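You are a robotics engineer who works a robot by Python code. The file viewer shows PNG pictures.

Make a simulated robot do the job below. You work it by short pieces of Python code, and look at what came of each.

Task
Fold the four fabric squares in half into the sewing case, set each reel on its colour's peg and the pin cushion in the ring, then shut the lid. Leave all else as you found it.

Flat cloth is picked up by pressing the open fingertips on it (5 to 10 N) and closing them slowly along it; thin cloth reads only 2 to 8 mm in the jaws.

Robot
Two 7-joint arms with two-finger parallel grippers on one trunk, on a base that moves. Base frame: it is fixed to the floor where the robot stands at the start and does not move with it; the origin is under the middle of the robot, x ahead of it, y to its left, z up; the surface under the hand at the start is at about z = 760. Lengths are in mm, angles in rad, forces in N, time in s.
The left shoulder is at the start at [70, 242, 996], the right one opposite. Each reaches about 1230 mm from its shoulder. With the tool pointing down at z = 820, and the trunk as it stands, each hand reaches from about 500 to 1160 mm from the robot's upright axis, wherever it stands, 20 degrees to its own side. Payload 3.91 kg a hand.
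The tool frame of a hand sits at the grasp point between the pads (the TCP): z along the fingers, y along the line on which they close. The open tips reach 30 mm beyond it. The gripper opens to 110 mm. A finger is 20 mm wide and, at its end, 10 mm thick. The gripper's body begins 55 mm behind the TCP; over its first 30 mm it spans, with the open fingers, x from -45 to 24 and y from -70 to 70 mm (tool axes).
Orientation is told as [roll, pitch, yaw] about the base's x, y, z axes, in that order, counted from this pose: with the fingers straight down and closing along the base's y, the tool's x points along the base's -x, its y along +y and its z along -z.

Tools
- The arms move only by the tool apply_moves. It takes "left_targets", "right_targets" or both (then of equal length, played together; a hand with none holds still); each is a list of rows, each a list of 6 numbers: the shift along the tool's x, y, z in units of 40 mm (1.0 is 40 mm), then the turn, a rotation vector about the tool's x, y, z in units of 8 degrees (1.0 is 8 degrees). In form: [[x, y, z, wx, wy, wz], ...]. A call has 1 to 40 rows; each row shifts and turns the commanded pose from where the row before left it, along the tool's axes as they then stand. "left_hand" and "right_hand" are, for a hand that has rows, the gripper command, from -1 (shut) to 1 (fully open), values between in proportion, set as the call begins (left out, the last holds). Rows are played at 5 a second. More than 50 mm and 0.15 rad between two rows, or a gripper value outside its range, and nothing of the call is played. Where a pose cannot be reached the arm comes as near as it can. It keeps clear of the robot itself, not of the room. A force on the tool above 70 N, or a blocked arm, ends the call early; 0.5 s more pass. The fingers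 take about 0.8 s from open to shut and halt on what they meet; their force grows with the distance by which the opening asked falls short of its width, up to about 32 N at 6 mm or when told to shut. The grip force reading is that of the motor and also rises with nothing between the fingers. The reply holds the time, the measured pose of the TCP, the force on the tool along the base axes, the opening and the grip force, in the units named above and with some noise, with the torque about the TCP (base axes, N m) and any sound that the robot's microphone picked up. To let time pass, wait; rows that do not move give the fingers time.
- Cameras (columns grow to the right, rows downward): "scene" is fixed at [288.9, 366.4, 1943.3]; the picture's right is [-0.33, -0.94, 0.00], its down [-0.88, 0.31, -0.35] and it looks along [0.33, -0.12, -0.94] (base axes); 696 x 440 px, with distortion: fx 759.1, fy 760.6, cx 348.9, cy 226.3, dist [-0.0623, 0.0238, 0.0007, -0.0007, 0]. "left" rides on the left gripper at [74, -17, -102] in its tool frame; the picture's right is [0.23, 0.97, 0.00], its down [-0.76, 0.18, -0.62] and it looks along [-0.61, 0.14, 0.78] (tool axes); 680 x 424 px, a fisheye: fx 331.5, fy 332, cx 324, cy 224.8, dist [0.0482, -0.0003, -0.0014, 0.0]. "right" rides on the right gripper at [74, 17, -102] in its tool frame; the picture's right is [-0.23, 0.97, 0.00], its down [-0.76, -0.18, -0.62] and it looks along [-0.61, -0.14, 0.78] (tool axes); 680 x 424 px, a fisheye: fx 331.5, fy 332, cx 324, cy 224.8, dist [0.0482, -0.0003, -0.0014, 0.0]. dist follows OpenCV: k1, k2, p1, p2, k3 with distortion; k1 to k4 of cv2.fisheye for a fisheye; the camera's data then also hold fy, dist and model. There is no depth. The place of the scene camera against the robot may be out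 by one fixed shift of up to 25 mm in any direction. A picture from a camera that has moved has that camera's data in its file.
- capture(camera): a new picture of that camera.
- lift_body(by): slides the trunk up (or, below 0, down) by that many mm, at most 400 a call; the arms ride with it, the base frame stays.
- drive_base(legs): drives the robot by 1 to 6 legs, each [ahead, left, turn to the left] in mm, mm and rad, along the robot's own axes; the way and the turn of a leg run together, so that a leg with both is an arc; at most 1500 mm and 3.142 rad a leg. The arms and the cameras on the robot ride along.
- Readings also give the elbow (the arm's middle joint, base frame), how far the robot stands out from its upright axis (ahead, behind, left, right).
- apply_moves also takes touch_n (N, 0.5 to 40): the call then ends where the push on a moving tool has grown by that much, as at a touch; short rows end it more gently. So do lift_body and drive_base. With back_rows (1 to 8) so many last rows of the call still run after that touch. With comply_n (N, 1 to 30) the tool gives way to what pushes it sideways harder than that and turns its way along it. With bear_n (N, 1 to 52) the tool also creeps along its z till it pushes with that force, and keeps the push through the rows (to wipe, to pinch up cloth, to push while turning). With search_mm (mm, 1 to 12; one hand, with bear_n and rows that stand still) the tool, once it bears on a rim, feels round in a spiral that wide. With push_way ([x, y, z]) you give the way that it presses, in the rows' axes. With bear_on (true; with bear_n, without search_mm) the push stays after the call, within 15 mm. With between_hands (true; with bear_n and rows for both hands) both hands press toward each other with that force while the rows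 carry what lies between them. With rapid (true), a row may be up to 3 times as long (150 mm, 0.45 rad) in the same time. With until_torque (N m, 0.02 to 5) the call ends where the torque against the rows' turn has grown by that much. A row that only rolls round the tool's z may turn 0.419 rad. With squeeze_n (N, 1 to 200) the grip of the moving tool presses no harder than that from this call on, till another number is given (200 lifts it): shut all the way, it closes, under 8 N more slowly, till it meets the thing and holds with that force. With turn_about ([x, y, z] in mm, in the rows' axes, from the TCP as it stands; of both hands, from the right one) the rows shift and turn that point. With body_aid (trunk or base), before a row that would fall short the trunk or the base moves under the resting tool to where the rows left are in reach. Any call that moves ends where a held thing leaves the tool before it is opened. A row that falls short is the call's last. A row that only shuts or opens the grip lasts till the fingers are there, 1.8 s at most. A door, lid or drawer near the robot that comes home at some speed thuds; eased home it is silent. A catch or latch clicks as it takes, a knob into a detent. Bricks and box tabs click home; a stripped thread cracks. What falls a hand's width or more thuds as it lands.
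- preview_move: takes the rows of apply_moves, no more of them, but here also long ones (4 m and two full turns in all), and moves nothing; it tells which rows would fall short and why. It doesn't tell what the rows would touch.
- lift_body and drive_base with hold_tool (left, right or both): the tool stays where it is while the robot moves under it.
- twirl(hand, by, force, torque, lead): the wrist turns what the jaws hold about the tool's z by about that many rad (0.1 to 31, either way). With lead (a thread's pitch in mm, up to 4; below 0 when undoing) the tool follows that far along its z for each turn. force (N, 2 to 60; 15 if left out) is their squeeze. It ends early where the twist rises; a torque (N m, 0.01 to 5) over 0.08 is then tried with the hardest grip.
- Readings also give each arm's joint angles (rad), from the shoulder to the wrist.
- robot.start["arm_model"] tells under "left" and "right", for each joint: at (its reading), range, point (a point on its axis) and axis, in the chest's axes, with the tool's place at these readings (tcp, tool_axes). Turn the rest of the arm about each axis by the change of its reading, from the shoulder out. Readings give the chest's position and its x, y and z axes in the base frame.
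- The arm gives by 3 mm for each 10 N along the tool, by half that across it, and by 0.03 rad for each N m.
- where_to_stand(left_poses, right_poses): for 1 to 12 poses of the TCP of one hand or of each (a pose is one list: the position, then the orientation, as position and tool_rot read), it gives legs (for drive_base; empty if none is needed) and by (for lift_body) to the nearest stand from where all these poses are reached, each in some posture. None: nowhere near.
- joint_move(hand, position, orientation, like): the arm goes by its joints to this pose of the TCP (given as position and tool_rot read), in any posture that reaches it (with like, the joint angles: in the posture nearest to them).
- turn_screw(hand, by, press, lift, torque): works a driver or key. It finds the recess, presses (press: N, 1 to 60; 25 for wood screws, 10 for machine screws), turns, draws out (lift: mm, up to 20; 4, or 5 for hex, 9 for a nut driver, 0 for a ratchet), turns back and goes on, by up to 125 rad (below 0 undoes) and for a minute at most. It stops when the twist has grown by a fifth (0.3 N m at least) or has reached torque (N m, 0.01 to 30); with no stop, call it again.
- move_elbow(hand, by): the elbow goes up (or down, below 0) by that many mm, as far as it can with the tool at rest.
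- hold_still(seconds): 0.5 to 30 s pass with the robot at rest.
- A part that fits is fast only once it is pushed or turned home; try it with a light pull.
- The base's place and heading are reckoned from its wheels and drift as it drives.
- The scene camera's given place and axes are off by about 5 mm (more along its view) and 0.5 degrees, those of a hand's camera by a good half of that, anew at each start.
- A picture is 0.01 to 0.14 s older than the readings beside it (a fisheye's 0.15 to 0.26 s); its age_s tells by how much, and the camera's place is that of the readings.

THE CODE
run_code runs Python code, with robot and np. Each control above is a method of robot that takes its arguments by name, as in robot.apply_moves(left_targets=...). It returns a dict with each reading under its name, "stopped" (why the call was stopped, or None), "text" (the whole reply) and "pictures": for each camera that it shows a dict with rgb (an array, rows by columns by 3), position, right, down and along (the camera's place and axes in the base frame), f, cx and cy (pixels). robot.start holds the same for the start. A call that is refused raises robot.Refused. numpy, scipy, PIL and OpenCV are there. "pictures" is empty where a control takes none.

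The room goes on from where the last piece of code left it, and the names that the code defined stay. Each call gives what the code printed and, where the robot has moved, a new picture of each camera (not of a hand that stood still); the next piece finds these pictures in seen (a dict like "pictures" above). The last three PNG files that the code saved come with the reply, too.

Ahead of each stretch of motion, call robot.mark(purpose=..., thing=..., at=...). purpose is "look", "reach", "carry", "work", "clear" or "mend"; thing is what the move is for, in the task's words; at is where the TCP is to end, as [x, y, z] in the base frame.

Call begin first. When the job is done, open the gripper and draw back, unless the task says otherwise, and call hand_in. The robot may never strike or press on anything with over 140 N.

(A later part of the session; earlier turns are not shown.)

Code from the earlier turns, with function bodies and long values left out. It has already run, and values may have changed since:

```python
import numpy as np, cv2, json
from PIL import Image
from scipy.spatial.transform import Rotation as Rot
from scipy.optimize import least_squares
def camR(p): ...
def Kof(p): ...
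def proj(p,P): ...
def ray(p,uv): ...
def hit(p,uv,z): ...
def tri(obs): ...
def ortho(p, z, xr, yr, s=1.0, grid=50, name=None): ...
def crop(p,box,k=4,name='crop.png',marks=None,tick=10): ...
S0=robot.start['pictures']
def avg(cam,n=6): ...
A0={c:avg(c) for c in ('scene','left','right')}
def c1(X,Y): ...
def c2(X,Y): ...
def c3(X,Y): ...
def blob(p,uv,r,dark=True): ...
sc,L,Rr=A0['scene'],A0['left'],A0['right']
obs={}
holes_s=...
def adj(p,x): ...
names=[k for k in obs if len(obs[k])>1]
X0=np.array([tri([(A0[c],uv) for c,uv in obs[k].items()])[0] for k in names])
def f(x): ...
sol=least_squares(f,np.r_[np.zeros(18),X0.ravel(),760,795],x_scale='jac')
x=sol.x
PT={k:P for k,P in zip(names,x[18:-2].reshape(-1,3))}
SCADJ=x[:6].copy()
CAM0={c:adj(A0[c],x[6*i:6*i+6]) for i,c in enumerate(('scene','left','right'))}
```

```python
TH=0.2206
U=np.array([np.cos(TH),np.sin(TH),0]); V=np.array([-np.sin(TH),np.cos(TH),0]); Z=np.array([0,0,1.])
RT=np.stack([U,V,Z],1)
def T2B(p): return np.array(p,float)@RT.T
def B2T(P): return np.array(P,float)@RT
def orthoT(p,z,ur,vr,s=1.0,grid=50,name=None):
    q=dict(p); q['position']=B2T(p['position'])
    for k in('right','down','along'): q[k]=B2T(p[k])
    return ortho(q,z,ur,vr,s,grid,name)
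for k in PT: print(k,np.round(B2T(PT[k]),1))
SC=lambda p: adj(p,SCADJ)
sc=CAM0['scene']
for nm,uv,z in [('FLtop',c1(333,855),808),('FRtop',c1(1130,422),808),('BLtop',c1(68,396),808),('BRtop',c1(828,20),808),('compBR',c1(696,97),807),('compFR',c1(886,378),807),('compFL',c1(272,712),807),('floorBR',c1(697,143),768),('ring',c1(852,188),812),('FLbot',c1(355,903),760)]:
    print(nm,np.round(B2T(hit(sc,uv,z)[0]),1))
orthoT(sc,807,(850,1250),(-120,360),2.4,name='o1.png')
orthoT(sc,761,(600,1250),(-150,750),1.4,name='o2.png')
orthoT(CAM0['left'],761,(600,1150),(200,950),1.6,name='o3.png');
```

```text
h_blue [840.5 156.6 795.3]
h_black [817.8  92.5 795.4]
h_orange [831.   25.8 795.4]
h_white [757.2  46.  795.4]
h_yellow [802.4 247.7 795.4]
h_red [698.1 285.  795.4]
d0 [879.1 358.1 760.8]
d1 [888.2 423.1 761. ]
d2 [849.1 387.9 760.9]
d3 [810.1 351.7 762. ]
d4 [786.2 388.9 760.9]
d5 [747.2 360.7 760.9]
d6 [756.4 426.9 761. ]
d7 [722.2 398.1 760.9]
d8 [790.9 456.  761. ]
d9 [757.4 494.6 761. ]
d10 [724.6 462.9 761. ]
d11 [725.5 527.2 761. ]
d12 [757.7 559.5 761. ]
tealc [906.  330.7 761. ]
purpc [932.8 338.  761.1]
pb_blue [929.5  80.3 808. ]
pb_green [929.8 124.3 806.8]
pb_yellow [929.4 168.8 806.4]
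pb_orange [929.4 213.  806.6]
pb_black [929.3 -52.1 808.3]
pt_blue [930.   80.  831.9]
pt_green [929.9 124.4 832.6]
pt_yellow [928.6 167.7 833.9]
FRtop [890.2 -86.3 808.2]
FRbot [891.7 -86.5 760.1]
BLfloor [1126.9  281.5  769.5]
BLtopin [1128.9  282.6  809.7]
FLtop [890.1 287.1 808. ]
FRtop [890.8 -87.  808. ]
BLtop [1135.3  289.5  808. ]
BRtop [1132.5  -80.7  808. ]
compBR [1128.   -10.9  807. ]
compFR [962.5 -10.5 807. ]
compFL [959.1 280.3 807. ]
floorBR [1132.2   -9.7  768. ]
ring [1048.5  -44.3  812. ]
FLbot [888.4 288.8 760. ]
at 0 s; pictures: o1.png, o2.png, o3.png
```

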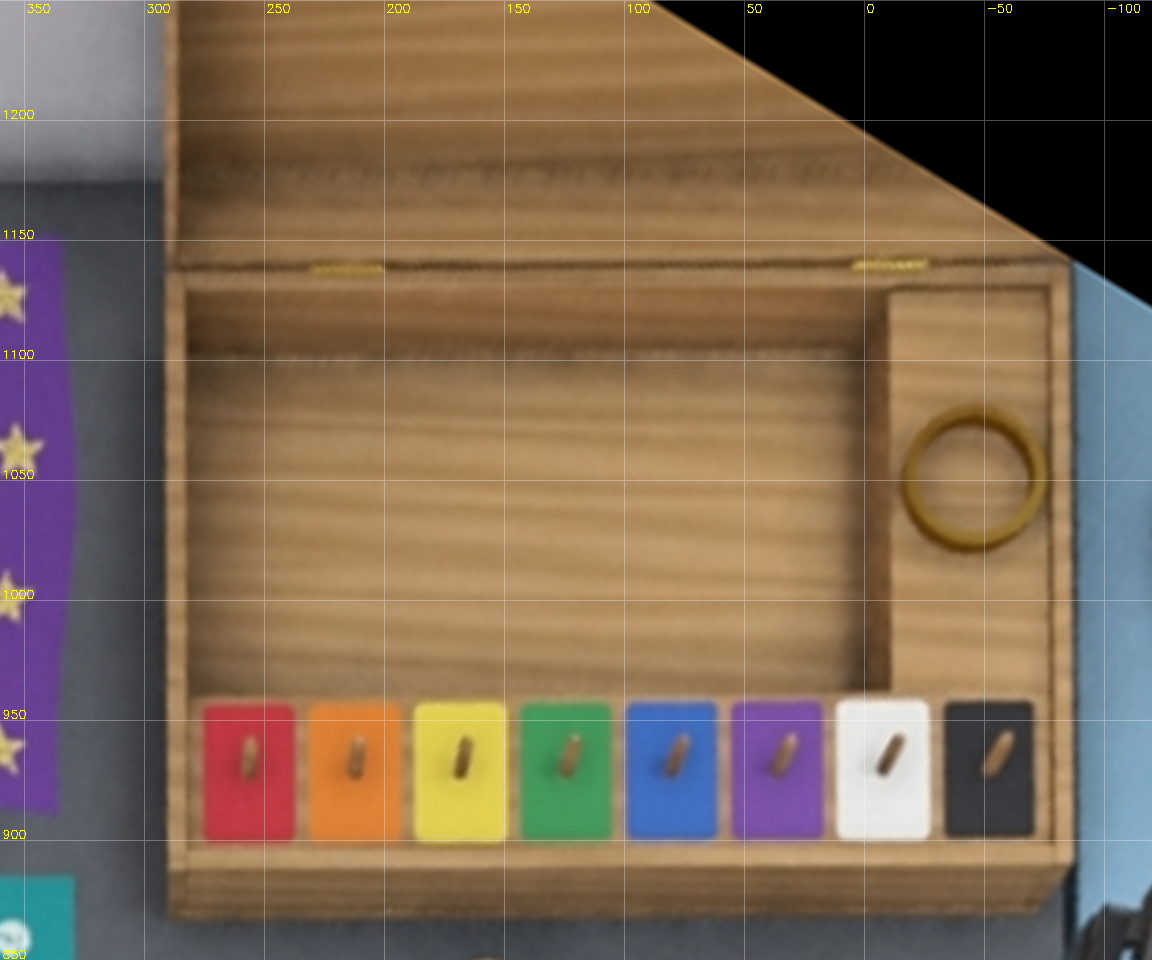

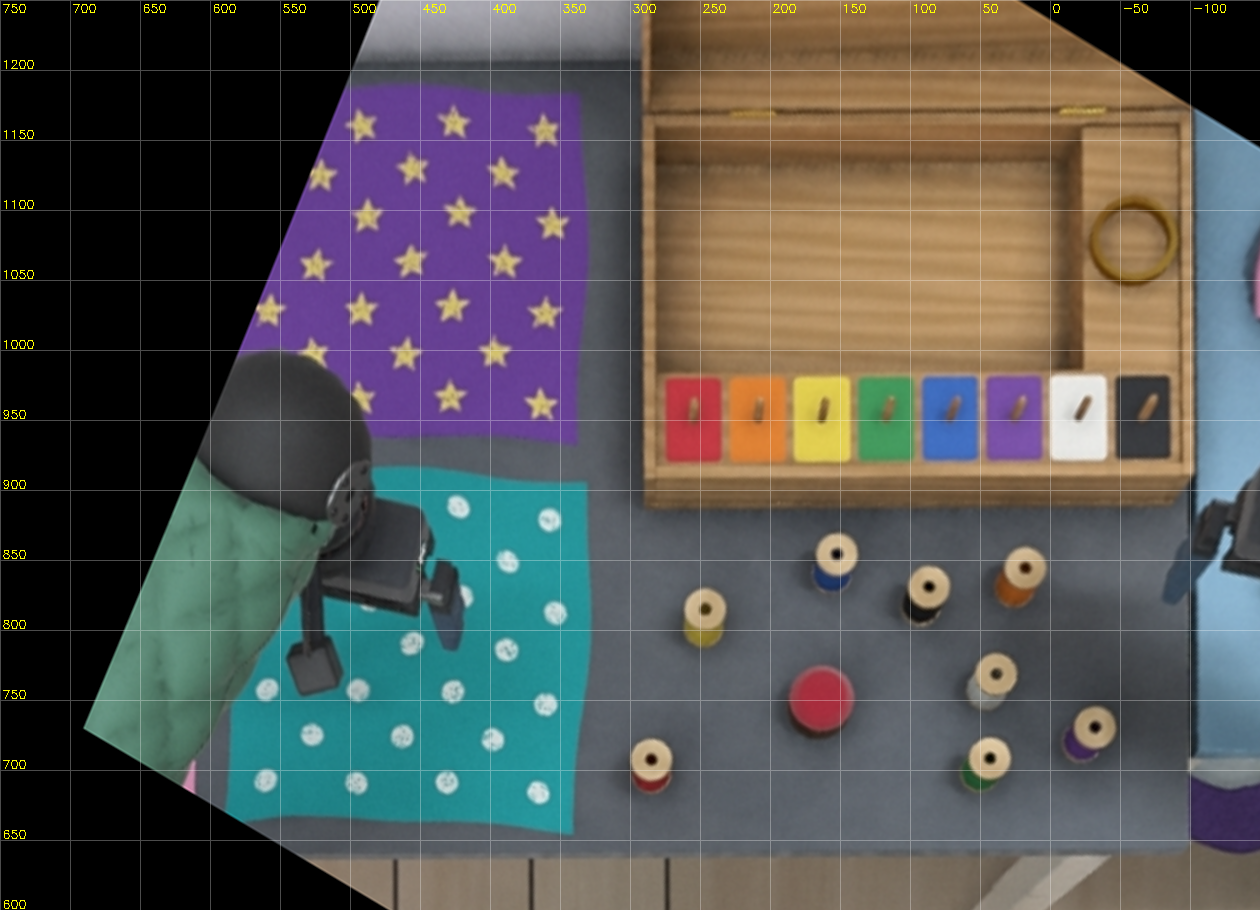

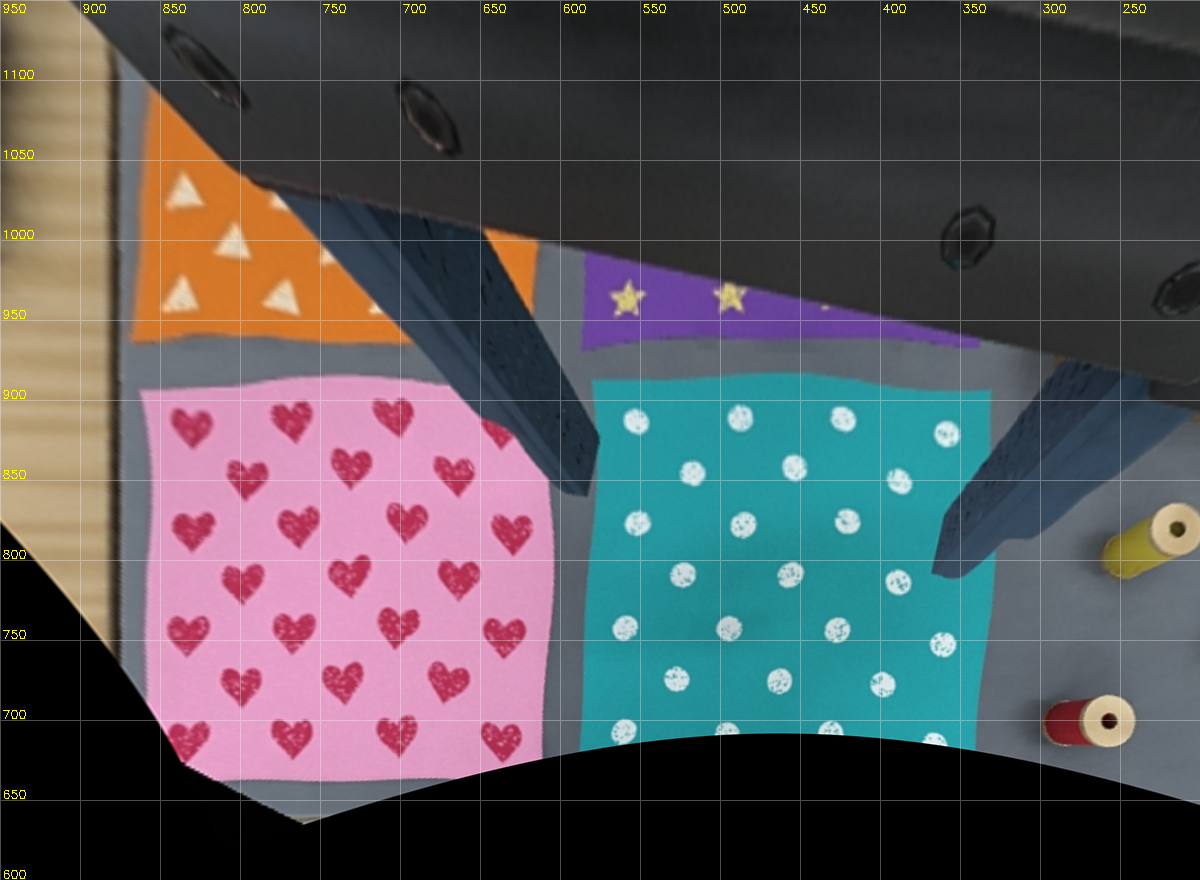

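```python
def hitv(p,uv,v):
    d=B2T(ray(p,uv)[0]); o=B2T(p['position']); return o+d*(v-o[1])/d[1]
crop(A0['left'],(0,290,110,424),7,'c1.png')
crop(A0['left'],(500,0,680,424),2,'c2.png')
orthoT(CAM0['left'],761,(500,1400),(500,1500),1.0,name='o3.png');
for uv in [c3(75,1015),c3(0,1185),c3(100,1050),c3(33,1200)]: print(np.round(hitv(CAM0['left'],uv,-83),1))
R0=np.diag([-1.,1,-1])
def rpy2R(r): return Rot.from_euler('xyz',r).as_matrix()@R0
def R2rpy(R): return Rot.from_matrix(R@R0).as_euler('xyz')
yl=TH-np.pi/2; yr=TH+np.pi/2
lp=[list(T2B(p))+[0,0,yl] for p in [(787,557,790),(1061,835,790),(787,830,790),(1110,233,900),(1010,233,800)]]
rp=[list(T2B(p))+[0,0,yr] for p in [(787,362,790),(1061,640,790),(787,635,790),(1110,39,900),(1010,39,800),(695,52,800),(698,285,800),(720,-23,800),(1048,-44,850)]]
print(robot.where_to_stand(left_poses=[[float(a) for a in p] for p in lp],right_poses=[[float(a) for a in p] for p in rp]))
```

```text
[1135.   -83.   805.7]
[1144.6  -83.   923. ]
[1167.6  -83.   810.2]
[1173.2  -83.   917.9]
{'stopped': None, 'text': 'legs: [[300.0, 525.0, 0.0]]\nby: 300.0', 'legs': [[300.0, 525.0, 0.0]], 'by': 300.0, 'pictures': {}}
at 0 s; pictures: scene, c1.png, c2.png, o3.png
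```

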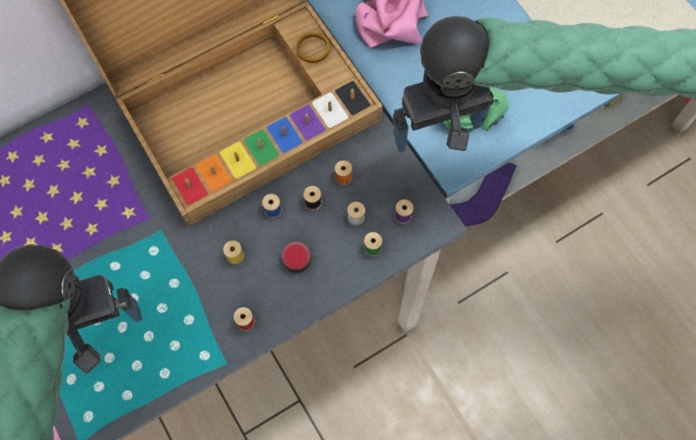

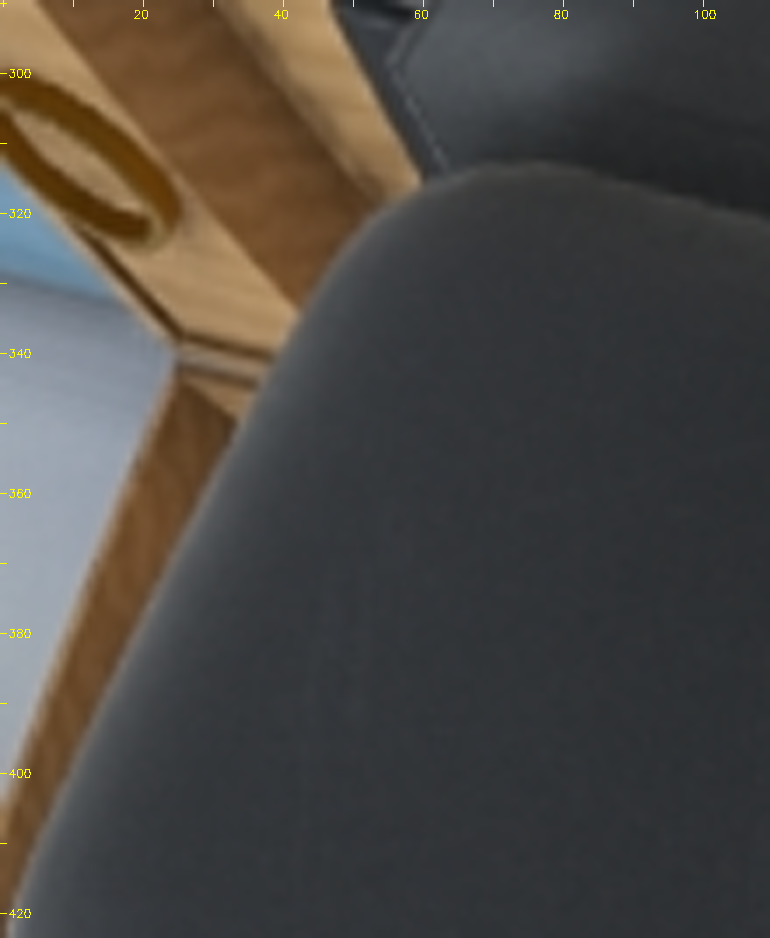

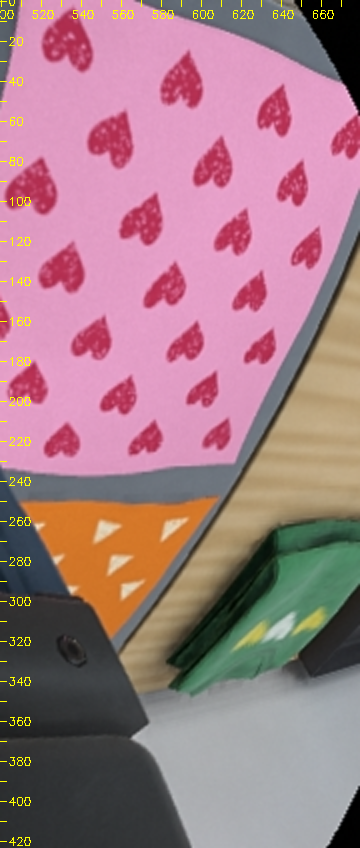

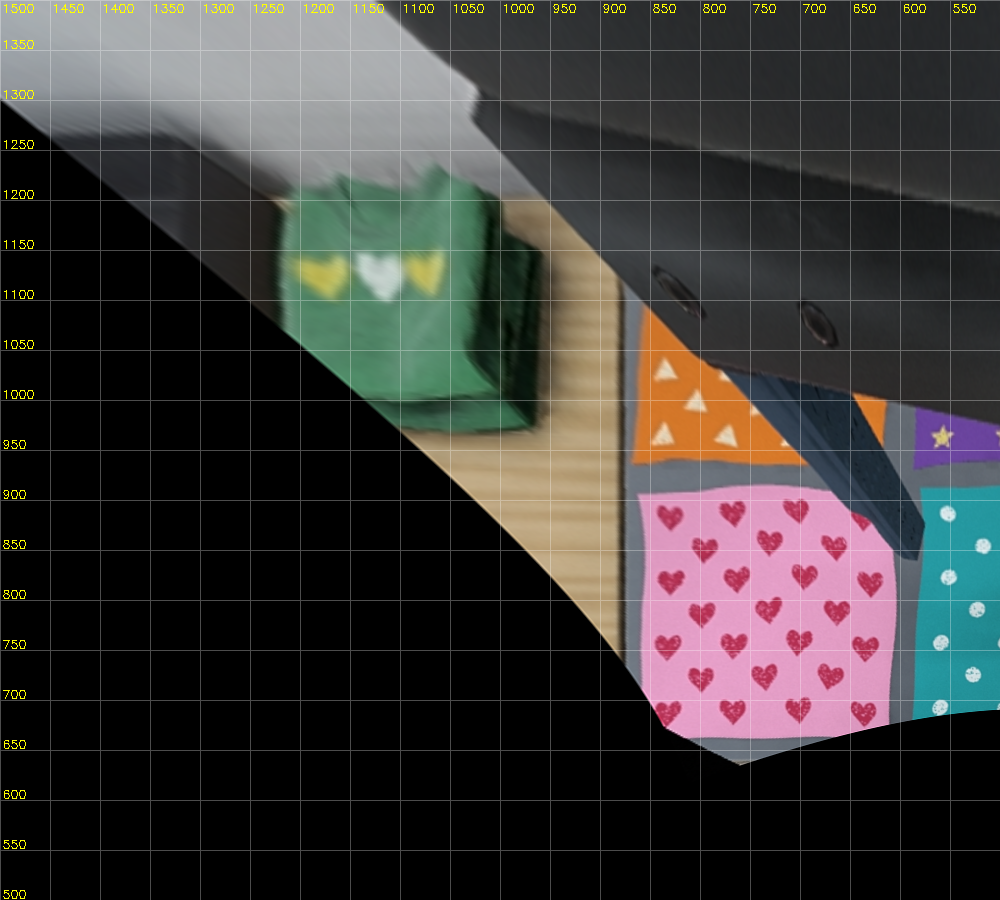

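```python
from scipy.spatial.transform import Slerp
from scipy.interpolate import CubicSpline, PchipInterpolator
ST=dict(robot.start)
def pose(h,r=None):
    r=r or ST
    return np.array(r[h+'_position'],float),rpy2R(r[h+'_tool_rot'])
def mkrows(p,R,poses):
    rows=[]
    for q,Q in poses:
        rows.append([float(a) for a in np.r_[R.T@(q-p)/40, Rot.from_matrix(R.T@Q).as_rotvec()/np.radians(8)]]); p,R=q,Q
    return rows
def ori(h,tilt=0.,yaw=0.,th=None):
    # fingers close along the table's depth axis, camera on the outer side; tilt>0: hand leans back toward the robot
    th=TH if th is None else th
    y=th+(-np.pi/2 if h=='left' else np.pi/2)+np.radians(yaw)
    v=np.array([-np.sin(th),np.cos(th),0])
    return Rot.from_rotvec(-v*np.radians(tilt)).as_matrix()@rpy2R([0,0,y])
def prev_stand(u0,v0,hd,seqs):
    # emulate a stand by carrying the targets over to the present one
    c=T2B([u0,v0,0]); Rz=Rot.from_euler('z',-hd).as_matrix(); kw={}
    for h,seq in seqs.items():
        kw[h+'_targets']=mkrows(*pose(h),[(Rz@(T2B(p)-c)+[-2.6,2.5,0],Rz@R) for p,R in seq])
    return robot.preview_move(**kw)['text']
def cloth_seq(uc,vc):
    s={}
    for h,sg in(('left',1),('right',-1)):
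        s[h]=[((uc,vc+sg*97,900),ori(h)),((uc,vc+sg*97,790),ori(h)),((uc,vc+sg*97,960),ori(h)),((1090,136+sg*97,960),ori(h,25)),((1095,136+sg*97,895),ori(h,25)),((1010,136+sg*97,802),ori(h,8)),((990,136+sg*97,900),ori(h,8))]
    return s
for u0,v0 in[(190,380),(230,380)]:
    print('stand',u0,v0)
    for uc,vc in[(787,459),(1061,460),(787,733),(1061,737)]: print(uc,vc,prev_stand(u0,v0,TH,cloth_seq(uc,vc)))
    h='right'
    print('reels',prev_stand(u0,v0,TH,{h:[(p,ori(h)) for p in[(757,46,900),(695,52,795),(930,124,860),(720,-23,795),(930,-52,850),(698,285,795),(930,257,850),(745,165,795),(1048,-44,850)]]}))
```

```text
stand 190 380
787 459 every row is in reach
1061 460 every row is in reach
787 733 every row is in reach
1061 737 every row is in reach
reels every row is in reach
stand 230 380
787 459 every row is in reach
1061 460 every row is in reach
787 733 every row is in reach
1061 737 every row is in reach
reels every row is in reach
at 0 s; pictures: scene
```

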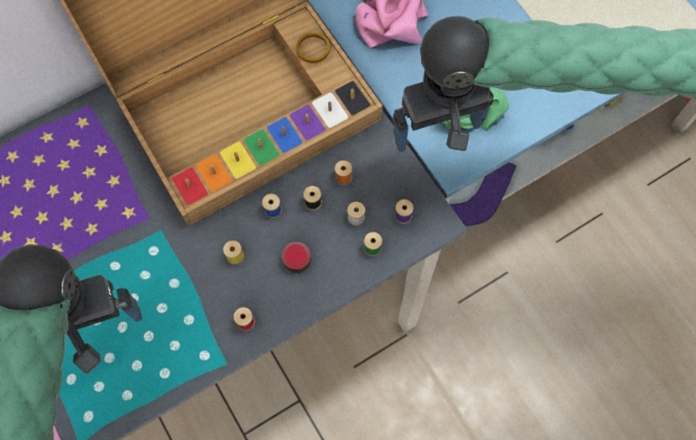

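```python
def show(r):
    print('t',r['time'],'stopped',r['stopped'])
    for h in('left','right'):
        if h+'_position' in r:
            print(h,'T',np.round(B2T(r[h+'_position']),1),'rot',r[h+'_tool_rot'],'F',np.round(B2T(r[h+'_force']),1),'gap',r[h+'_finger_gap'],'gf',r[h+'_grip_force'])
def upd(r):
    ST.update({k:v for k,v in r.items() if k!='pictures'}); return r
def mark(purpose,thing,at): robot.mark(purpose=purpose,thing=thing,at=[float(round(a,1)) for a in at])
mark('reach','fabric squares',ST['left_position'])
r=upd(robot.drive_base(legs=[[159.6,397.8,TH]],hold_tool='left'))
print(r['text'])
```

```text
time: 9.1
left_position: [640.8, 630.6, 920.4]
left_tool_rot: [0.002, 0.003, 0.011]
left_force: [0.2, 0.1, 0.0]
left_torque: [-0.01, 0.05, -0.01]
left_finger_gap: 110.0
left_grip_force: 0.2
left_joint angles: [2.028, 0.733, -1.805, 2.241, 1.878, -1.433, 1.23]
left_elbow: [427.0, 1079.0, 1176.0]
right_position: [845.2, 653.0, 929.2]
right_tool_rot: [-0.005, 0.0, 0.229]
right_force: [0.0, 0.2, 0.4]
right_torque: [-0.04, 0.01, 0.0]
right_finger_gap: 110.0
right_grip_force: 0.1
right_joint angles: [1.674, 0.36, -1.459, 1.641, 1.669, -1.712, 1.292]
right_elbow: [773.0, 158.0, 1054.0]
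trunk travel left (down, up): [-441.0, 499.0]
robot x, y, heading: [117.1, 419.5, 0.23]
stands out: [820.0, 270.0, 660.0, 480.0]
chest position: [122.1, 417.8, 995.0]
chest axes: [[0.9742, 0.2253, -0.01], [-0.2253, 0.9743, -0.0015], [0.0094, 0.0037, 0.9999]]
at 9 s; pictures: scene, right, left
```

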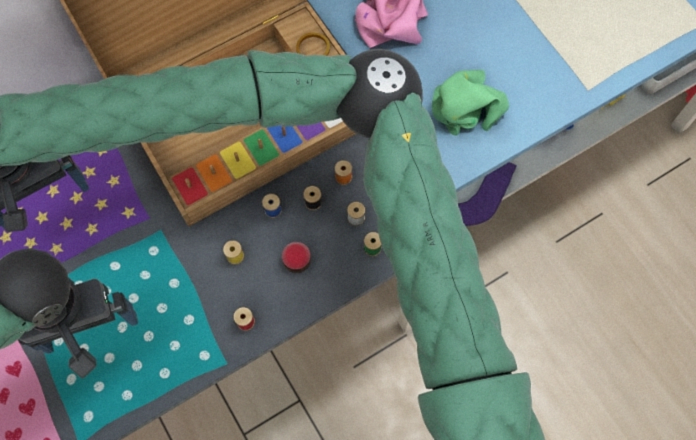

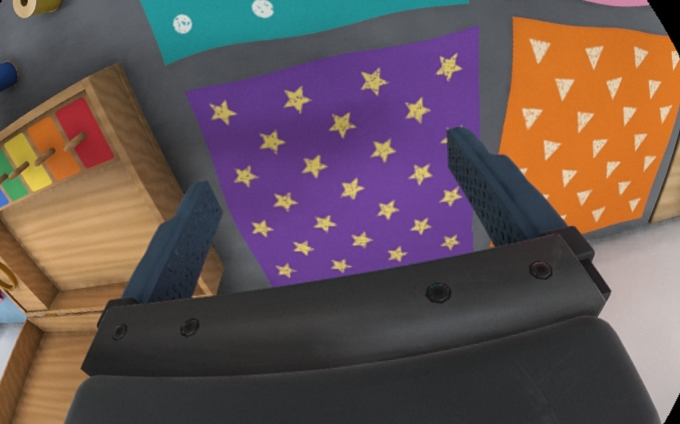

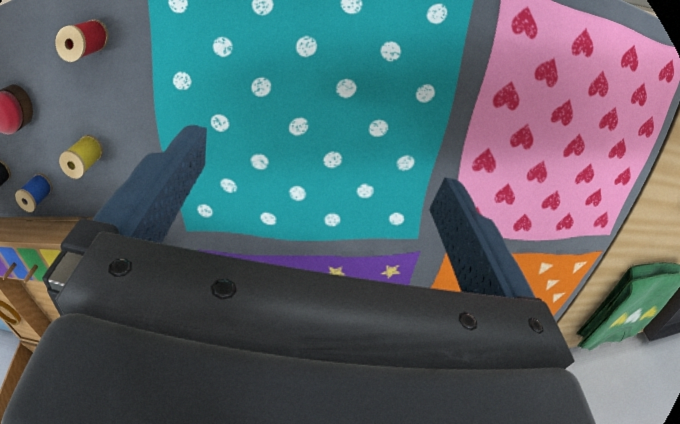

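```python
A1={c:avg(c,4) for c in ('scene','left','right')}
from scipy import ndimage as ndi
def toT(p,dr=(0,0,0)):
    # camera in table axes; dr = (du,dv,dyaw) : true = Rz(dyaw)(told-C)+C+d
    C=np.array([800,300,0.]); Rz=Rot.from_euler('z',dr[2]).as_matrix()
    q=dict(p); q['position']=Rz@(B2T(p['position'])-C)+C+[dr[0],dr[1],0]
    for k in('right','down','along'): q[k]=Rz@B2T(p[k])
    return q
def adjc(p,x):
    q=dict(p); Rc=camR(p); q['position']=np.array(p['position'])+Rc@x[:3]; R=Rc@Rot.from_rotvec(x[3:6]).as_matrix()
    q['right'],q['down'],q['along']=R[:,0],R[:,1],R[:,2]; return q
REG={'teal':(660,912,334,584),'purple':(936,1186,335,586),'pink':(662,912,608,858),'orange':(936,1186,613,862)}
def prints(q,name):
    u0,u1,v0,v1=REG[name]; s=2.; u0-=10;u1+=10;v0-=10;v1+=10
    im=ortho(q,761,(u0,u1),(v0,v1),s,0).astype(float); r,g,b=im[...,0],im[...,1],im[...,2]
    if name=='teal': m=(r>130)&(g>170); bg=(g>r+50)&(b>r+50)
    elif name=='purple': m=(g>115)&(r>b+10)&(r>140); bg=(b>g+35)&(r>g+15)
    elif name=='pink': m=(g<105)&(r>g+60); bg=(r>g+30)&(b>g+10)&(g>105)
    else: m=(b>100)&(r>170)&(r>b+15); bg=(r>b+90)
    m=ndi.binary_fill_holes(ndi.binary_closing(m,iterations=2)); lab,n=ndi.label(m); out=[]
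    for i in range(1,n+1):
        k=lab==i; a=k.sum()/s/s
        if not 90<a<600: continue
        ring=ndi.binary_dilation(k,iterations=8)&~ndi.binary_dilation(k,iterations=5)
        if bg[ring].mean()<0.93: continue
        cy,cx=ndi.center_of_mass(k); P=np.array([u1-cy/s,v1-cx/s,761.]); out.append((P,proj(q,P)[0]))
    return out
VIEWS=[('scene',A0['scene'],0),('left',A0['left'],0),('right',A0['right'],0),('left',A1['left'],1),('right',A1['right'],1),('scene',A1['scene'],0)]
det={}
for i,(c,p,d) in enumerate(VIEWS):
    q=toT(SC(p) if c=='scene' else p)
    det[i]={n:prints(q,n) for n in REG}
    print(i,c,{n:len(v) for n,v in det[i].items()})
for a,b in[(1,3),(0,4),(0,1),(3,4)]:
    for n in REG:
        d=[Q-P for P,_ in det[a][n] for Q,_ in det[b][n] if np.linalg.norm(Q-P)<15]
        if d: print(a,b,n,len(d),np.round(np.mean(d,0),1),np.round(np.std(d,0),1))
```

```text
0 scene {'teal': 17, 'purple': 18, 'pink': 0, 'orange': 0}
1 left {'teal': 20, 'purple': 1, 'pink': 23, 'orange': 4}
2 right {'teal': 0, 'purple': 0, 'pink': 0, 'orange': 0}
3 left {'teal': 19, 'purple': 1, 'pink': 22, 'orange': 4}
4 right {'teal': 1, 'purple': 24, 'pink': 0, 'orange': 20}
5 scene {'teal': 13, 'purple': 5, 'pink': 1, 'orange': 0}
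1 3 teal 18 [ 0.4 -1.1  0. ] [0.1 0.1 0. ]
1 3 purple 1 [ 0.6 -1.   0. ] [0. 0. 0.]
1 3 pink 21 [ 0.1 -1.   0. ] [0.2 0.1 0. ]
1 3 orange 4 [ 0.2 -0.7  0. ] [0.1 0.1 0. ]
0 4 teal 1 [ 1.7 -2.7  0. ] [0. 0. 0.]
0 4 purple 18 [ 3.1 -1.3  0. ] [0.9 0.7 0. ]
0 1 teal 12 [-0.  -0.1  0. ] [0.2 0.3 0. ]
3 4 teal 1 [ 1.6 -2.   0. ] [0. 0. 0.]
3 4 purple 1 [ 1.3 -0.3  0. ] [0. 0. 0.]
3 4 orange 3 [ 0.4 -0.6  0. ] [0.1 0.1 0. ]
at 9 s; pictures: none, as the robot has not moved
```

```python
# global fit: landmarks in table axes, hand-eye offsets, scene offset, drift
LM={}; OB=[]   # OB: (view, name, uv, sigma)
for k in names:
    if k[0]=='d': continue
    LM[k]=B2T(PT[k])
    for c,uv in obs[k].items(): OB.append(({'scene':0,'left':1,'right':2}[c],k,uv,0.4 if k[0]=='h' else 0.9))
for i in det:
    for n in REG:
        for P,uv in det[i][n]:
            k=next((k for k in LM if k.startswith('c_') and np.linalg.norm(LM[k]-P)<12),None)
            if k is None: k=f'c_{n}{len(LM)}'; LM[k]=P
            OB.append((i,k,uv,0.5))
CAL=dict(scene=SCADJ.copy(),left=np.zeros(6),right=np.zeros(6),dr=np.zeros(3),tab=760.,top=795.4)
def camT(c,p,d=1,cal=None):
    cal=cal or CAL
    if c=='scene': return toT(adj(p,cal['scene']))
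    return toT(adjc(p,cal[c]),cal['dr'] if d else (0,0,0))
def fit():
    from collections import Counter
    cnt=Counter(o[1] for o in OB); ks=[k for k in LM if cnt[k]>1]; ix={k:i for i,k in enumerate(ks)}
    by={}
    for v,k,uv,s in OB:
        if k in ix: by.setdefault(v,[]).append((ix[k],uv[0],uv[1],s))
    by={v:np.array(a) for v,a in by.items()}
    flat=np.array([k.startswith('c_') or k in('tealc','purpc') for k in ks]); hole=np.array([k.startswith('h_') for k in ks])
    def un(x): return dict(scene=x[:6],left=x[6:12],right=x[12:18],dr=x[18:21],tab=x[21],top=x[22])
    def f(x):
        cal=un(x); X=x[23:].reshape(-1,3); r=[]
        for v,a in by.items():
            c,p,d=VIEWS[v]; r.append(((proj(camT(c,p,d,cal),X[a[:,0].astype(int)])-a[:,1:3])/a[:,3:4]).ravel())
        r+=[(X[flat,2]-cal['tab']-1)/.5,(X[hole,2]-cal['top'])/.3,x[:3]/15,x[3:6]/.007,x[6:9]/2,x[9:12]/.004,x[12:15]/2,x[15:18]/.004,x[18:20]/5,[x[20]/.01,(x[21]-760)/3]]
        return np.concatenate(r)
    x0=np.r_[CAL['scene'],CAL['left'],CAL['right'],CAL['dr'],CAL['tab'],CAL['top'],np.array([LM[k] for k in ks]).ravel()]
    s=least_squares(f,x0,x_scale='jac',loss='soft_l1',max_nfev=25)
    CAL.update(un(s.x))
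    for k,P in zip(ks,s.x[23:].reshape(-1,3)): LM[k]=P
    print('cost',round(s.cost,1),len(s.fun),{k:np.round(v,4) for k,v in CAL.items()})
np.set_printoptions(suppress=True,linewidth=160)
fit()
for k in LM:
    if not k.startswith('c_'): print(k,np.round(LM[k],1))
ortho(camT('right',A1['right']),761,(880,1220),(280,900),2,name='o1.png')
ortho(camT('scene',A1['scene']),761,(620,960),(280,700),2.5,name='o2.png')
ortho(camT('left',A1['left']),761,(620,960),(280,900),2,name='o3.png');
```

```text
cost 8.3 528 {'scene': array([ 12.7232,  -4.5213, -18.0168,   0.0041,  -0.0016,   0.0079]), 'left': array([ 0.6836,  0.3831, -0.5301, -0.0019, -0.0019,  0.0018]), 'right': array([-0.2546, -0.2917,  0.6466,  0.0029,  0.0003,  0.0071]), 'dr': array([-0.4845,  1.0976, -0.0009]), 'tab': np.float64(760.5305), 'top': np.float64(796.0132)}
h_blue [840.2 156.9 796. ]
h_black [817.5  93.  796. ]
h_orange [830.3  26.3 796. ]
h_white [756.9  46.7 796. ]
h_yellow [802.2 247.9 796. ]
h_red [698.2 285.3 796.1]
tealc [906.2 330.6 761.5]
purpc [933.  337.9 761.6]
pb_blue [928.9  80.5 808.5]
pb_green [929.3 124.5 807.4]
pb_yellow [929.2 168.9 807. ]
pb_orange [929.2 213.1 807.4]
pb_black [928.9 -51.5 807.7]
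pt_blue [929.4  80.2 832.4]
pt_green [929.4 124.5 833.1]
pt_yellow [928.2 167.7 834.5]
FRtop [889.6 -85.5 807.7]
FRbot [890.2 -85.4 761.1]
BLfloor [1127.1  281.6  770.3]
BLtopin [1129.1  282.5  810.5]
at 9 s; pictures: o1.png, o2.png, o3.png
```

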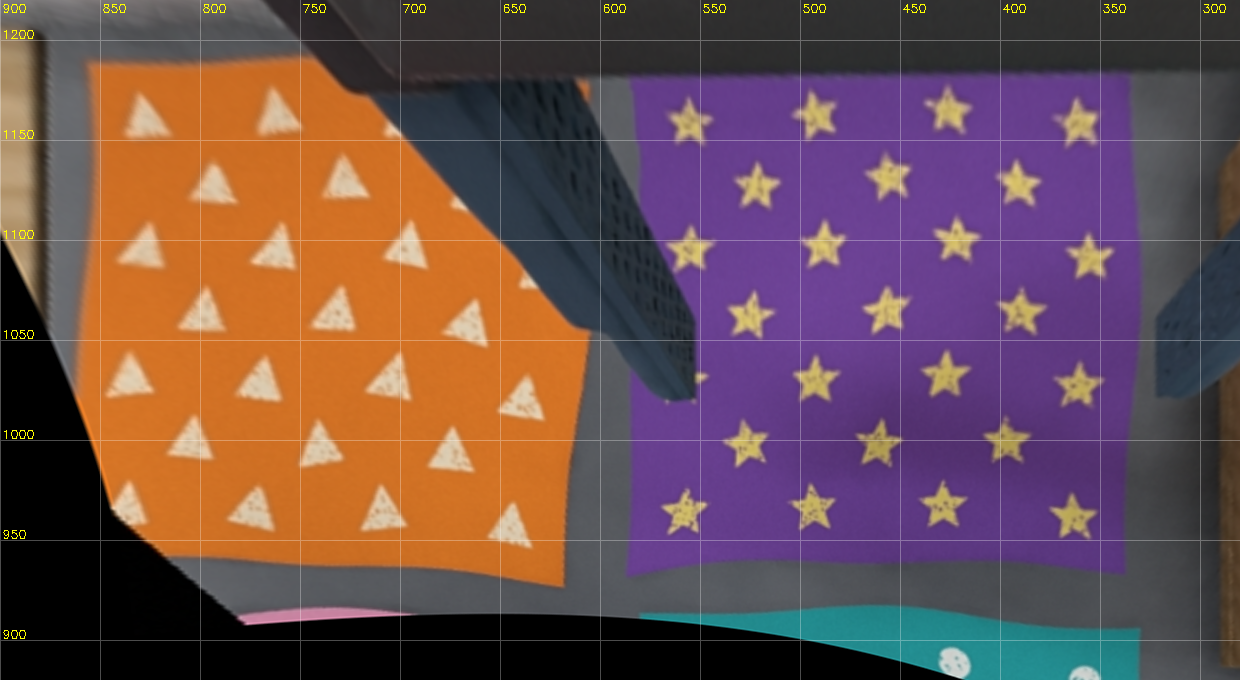

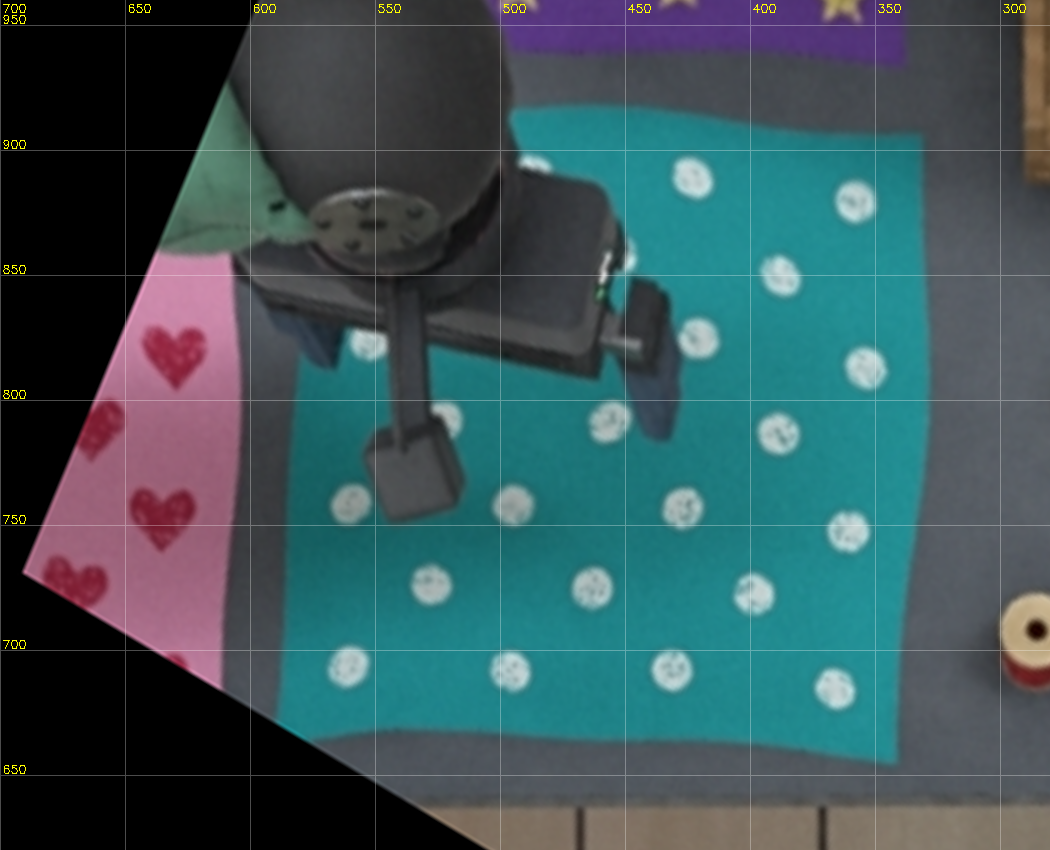

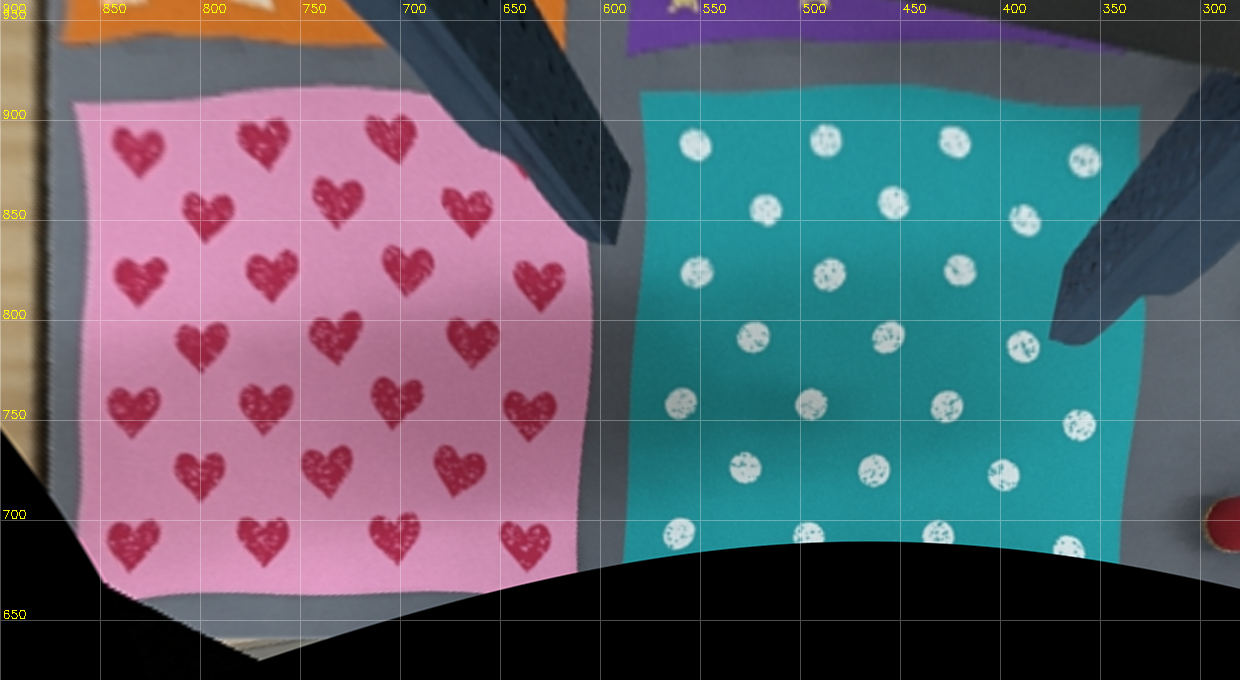

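```python
CC=np.array([800,300,0.])
def W2B(p):
    dr=CAL['dr']; return T2B(Rot.from_euler('z',-dr[2]).as_matrix()@(np.array(p,float)-CC-[dr[0],dr[1],0])+CC)
def B2W(P):
    dr=CAL['dr']; return Rot.from_euler('z',dr[2]).as_matrix()@(B2T(P)-CC)+CC+[dr[0],dr[1],0]
def tip(h,p,tilt=0.,yaw=0.):
    R=ori(h,tilt,yaw); return (W2B(p)-30*R[:,2],R)
def tcp(h,p,tilt=0.,yaw=0.): return (W2B(p),ori(h,tilt,yaw))
def tipnow(h):
    p,R=pose(h); return B2W(p+30*R[:,2])
def plan(wps,vmax=40,wmax=0.13,ramp=3,start=None):
    hs=list(wps); P={};Q={};Rs={}
    for h in hs:
        p0,R=(start or {}).get(h) or pose(h); Rs[h]=R
        P[h]=np.array([p0]+[w[0] for w in wps[h]]); Q[h]=np.array([np.zeros(3)]+[Rot.from_matrix(R.T@w[1]).as_rotvec() for w in wps[h]])
    seg=lambda P,Q: np.max([np.maximum(np.linalg.norm(np.diff(P[h],axis=0),axis=1)/vmax,np.linalg.norm(np.diff(Q[h],axis=0),axis=1)/wmax) for h in hs],0)
    t=np.r_[0,np.cumsum(np.maximum(seg(P,Q),1e-3))]
    fp={h:PchipInterpolator(t,P[h]) for h in hs}; fq={h:PchipInterpolator(t,Q[h]) for h in hs}
    td=np.linspace(0,t[-1],600); s=np.r_[0,np.cumsum(seg({h:fp[h](td) for h in hs},{h:fq[h](td) for h in hs})+1e-9)]
    S=s[-1]; n=max(1,int(np.ceil(S+min(ramp,2*np.sqrt(S*ramp)-S if S<ramp else ramp))))
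    k=np.arange(n)+.5; w=np.minimum(1,np.minimum(k,n-k)/max(ramp,1e-3)); ss=np.cumsum(w)/w.sum()*S
    tt=np.interp(ss,s,td)
    poses={h:[(fp[h](a),Rs[h]@Rot.from_rotvec(fq[h](a)).as_matrix()) for a in tt] for h in hs}
    rows={h+'_targets':mkrows(P[h][0],Rs[h],poses[h]) for h in hs}
    return rows,poses
def G(g): return float(np.clip(g/55-1,-1,1))
def go(wps,grip=None,vmax=40,wmax=0.13,ramp=3,check=True,**kw):
    rows,poses=plan(wps,vmax,wmax,ramp)
    if check:
        t=robot.preview_move(**rows)['text']
        if 'every row is in reach' not in t: print('PREVIEW',t); raise RuntimeError('not in reach')
    for h,g in (grip or {}).items(): kw[h+'_hand']=G(g)
    r=upd(robot.apply_moves(**rows,**kw)); brief(r,list(wps),len(next(iter(rows.values())))); return r
def brief(r,hs=('left','right'),n=''):
    print('t',r['time'],'rows',n,'stopped',r['stopped'],[l for l in r['text'].split('\n') if 'sound' in l or 'heard' in l])
    for h in hs: print('  ',h,'tip',np.round(tipnow(h),1),'rot',r[h+'_tool_rot'],'F',np.round(B2T(r[h+'_force']),1),'gap',r[h+'_finger_gap'],'gf',r[h+'_grip_force'])
def boxpts(p,R):
    g=np.array([[x,y,z] for x in np.linspace(-45,24,5) for y in np.linspace(-72,72,9) for z in(-55,-85,-115)]+[[x,y,-105] for x in(60,95) for y in(-35,0,35)])
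    return p+g@R.T
def clearance(poses):
    return min(np.linalg.norm(boxpts(*a)[:,None]-boxpts(*b)[None],axis=2).min() for a,b in zip(poses['left'],poses['right']))
PIN={'teal':{'left':(790.5,553),'right':(782,359)},'purple':{'left':(1061,553),'right':(1060,359)},'pink':{'left':(785,829),'right':(786,634)},'orange':{'left':(1064,829),'right':(1054,634)}}
n='teal'
w={'left':[tip('left',(778,545,870),0,45),tip('left',(*PIN[n]['left'],805)),tip('left',(*PIN[n]['left'],767))],
   'right':[tip('right',(885,375,875),0,-45),tip('right',(*PIN[n]['right'],805)),tip('right',(*PIN[n]['right'],767))]}
rows,poses=plan(w); print('clear',clearance(poses),len(poses['left']))
assert clearance(poses)>30
mark('reach','teal fabric square',w['left'][-1][0])
r=go(w,{'left':48,'right':48})
```

```text
clear 49.704101807323234 17
t 13.6 rows 17 stopped None []
   left tip [789.2 552.4 768.6] rot [-0.002, 0.0, -1.347] F [-0.2 -0.6 -0.4] gap 47.7 gf 0.0
   right tip [780.8 358.1 767.9] rot [0.002, 0.002, 1.785] F [ 0.3 -0.1  0. ] gap 47.7 gf 0.1
at 14 s; pictures: scene, right, left
```

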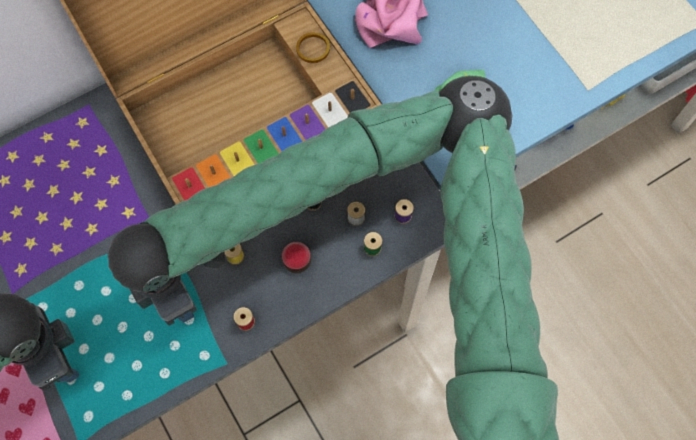

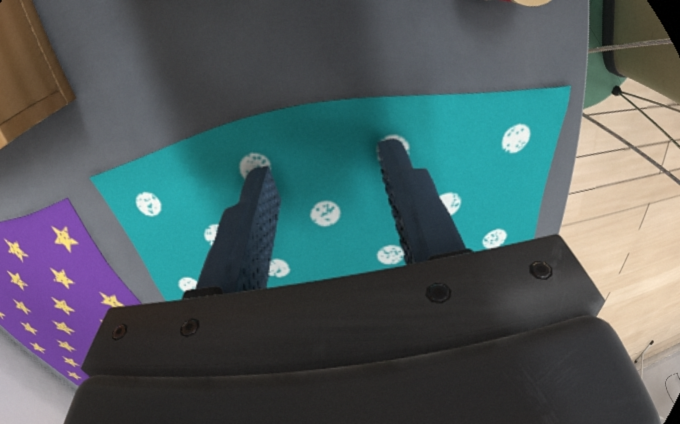

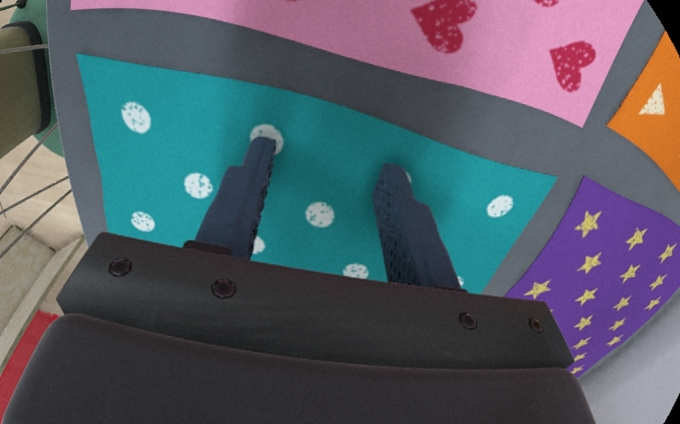

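```python
Z6=[0.]*6
def still(hs,n,grip=None,**kw):
    for h in hs: kw[h+'_targets']=[Z6]*n
    for h,g in (grip or {}).items(): kw[h+'_hand']=G(g)
    r=upd(robot.apply_moves(**kw)); brief(r,hs,n); return r
LR=('left','right')
B1={c:avg(c,2) for c in LR}
mark('work','teal fabric square',tip('left',(*PIN['teal']['left'],761))[0])
r=still(LR,4,bear_n=7); print(r['text'][:300])
```

```text
t 14.8 rows 4 stopped None []
   left tip [789.5 552.6 761. ] rot [0.0, 0.002, -1.346] F [1.4 1.4 5.5] gap 47.7 gf 0.1
   right tip [781.1 358.1 760.6] rot [0.0, 0.002, 1.785] F [ 2.3 -1.2  4.5] gap 47.7 gf 0.1
time: 14.8
left_position: [650.0, 710.9, 791.0]
left_tool_rot: [0.0, 0.002, -1.346]
left_force: [1.1, 1.7, 5.5]
left_mean force: [0.0, 0.4, 1.2]
left_torque: [0.08, 0.06, -0.03]
left_finger_gap: 47.7
left_grip_force: 0.1
left_joint angles: [1.785, 0.885, -1.838, 2.248, 1.606, -1.408, -0.23]
left_elb
at 15 s; pictures: scene, right, left
```

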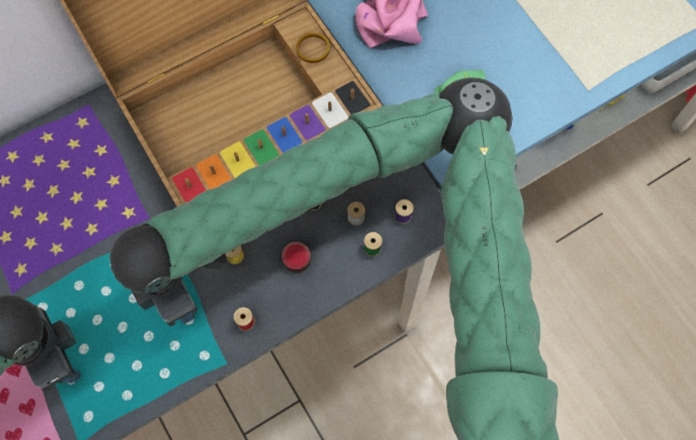

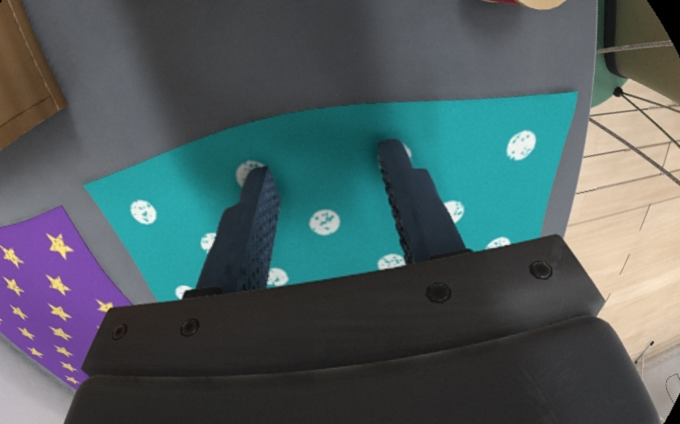

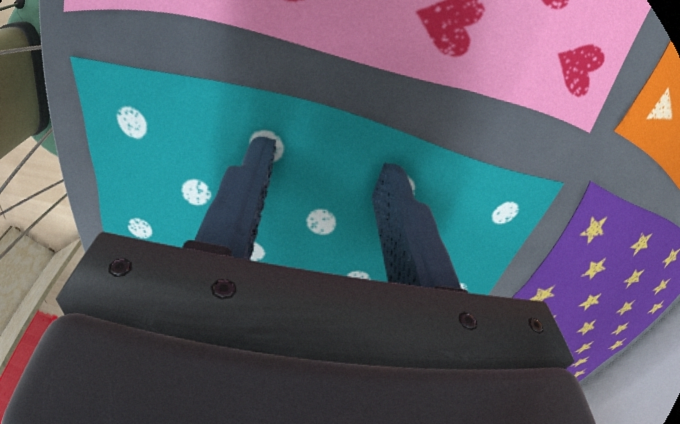

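```python
r=still(LR,2,bear_n=7.5)
r=still(LR,8,{'left':0,'right':0},bear_n=7.5,squeeze_n=7)
```

```text
t 15.3 rows 2 stopped None []
   left tip [789.6 552.6 761. ] rot [0.0, 0.002, -1.346] F [0.2 2.1 6.7] gap 47.7 gf 0.1
   right tip [781.2 358.1 760.5] rot [0.0, 0.003, 1.785] F [ 1.3 -1.3  7.3] gap 47.7 gf 0.0
t 20.9 rows 8 stopped None []
   left tip [788.9 552.2 761. ] rot [-0.003, -0.003, -1.347] F [-4.9 -0.   7.2] gap 1.9 gf 12.8
   right tip [780.9 358.7 760.6] rot [0.002, -0.004, 1.791] F [-1.2 -0.1  5.6] gap 2.5 gf 8.1
at 21 s; pictures: scene, right, left
```

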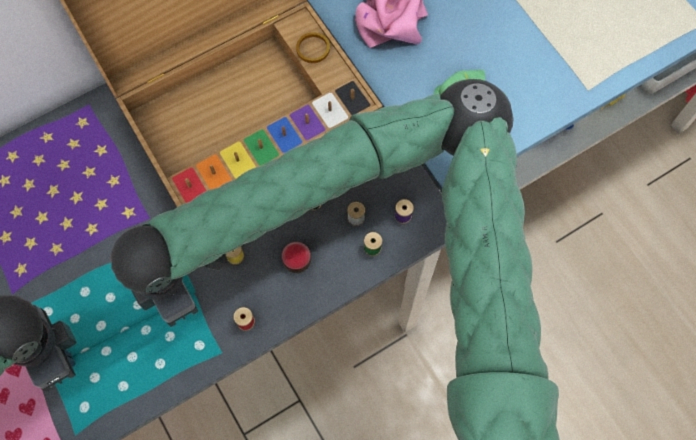

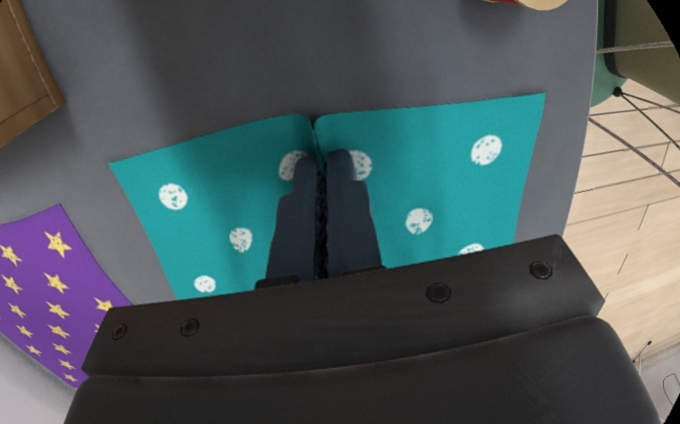

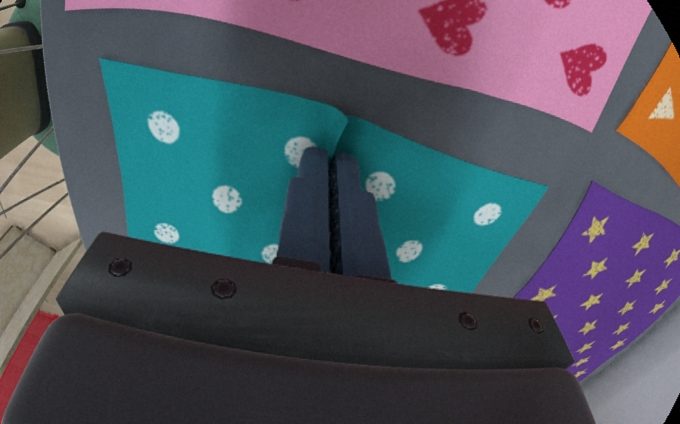

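```python
B2={c:avg(c,3) for c in ('scene','left','right')}
a=crop(B2['left'],(260,85,400,225),4,None); b=crop(B2['right'],(250,85,390,225),4,None)
Image.fromarray(np.hstack([a,b])).save('c1.png')
a=ortho(camT('left',B2['left']),761,(640,930),(480,620),3); b=ortho(camT('right',B2['right']),761,(640,930),(300,440),3)
Image.fromarray(np.hstack([a,b])).save('c2.png')
crop(B2['scene'],(20,240,240,440),4,'c3.png');
```

```text
at 21 s; pictures: c1.png, c2.png, c3.png
```

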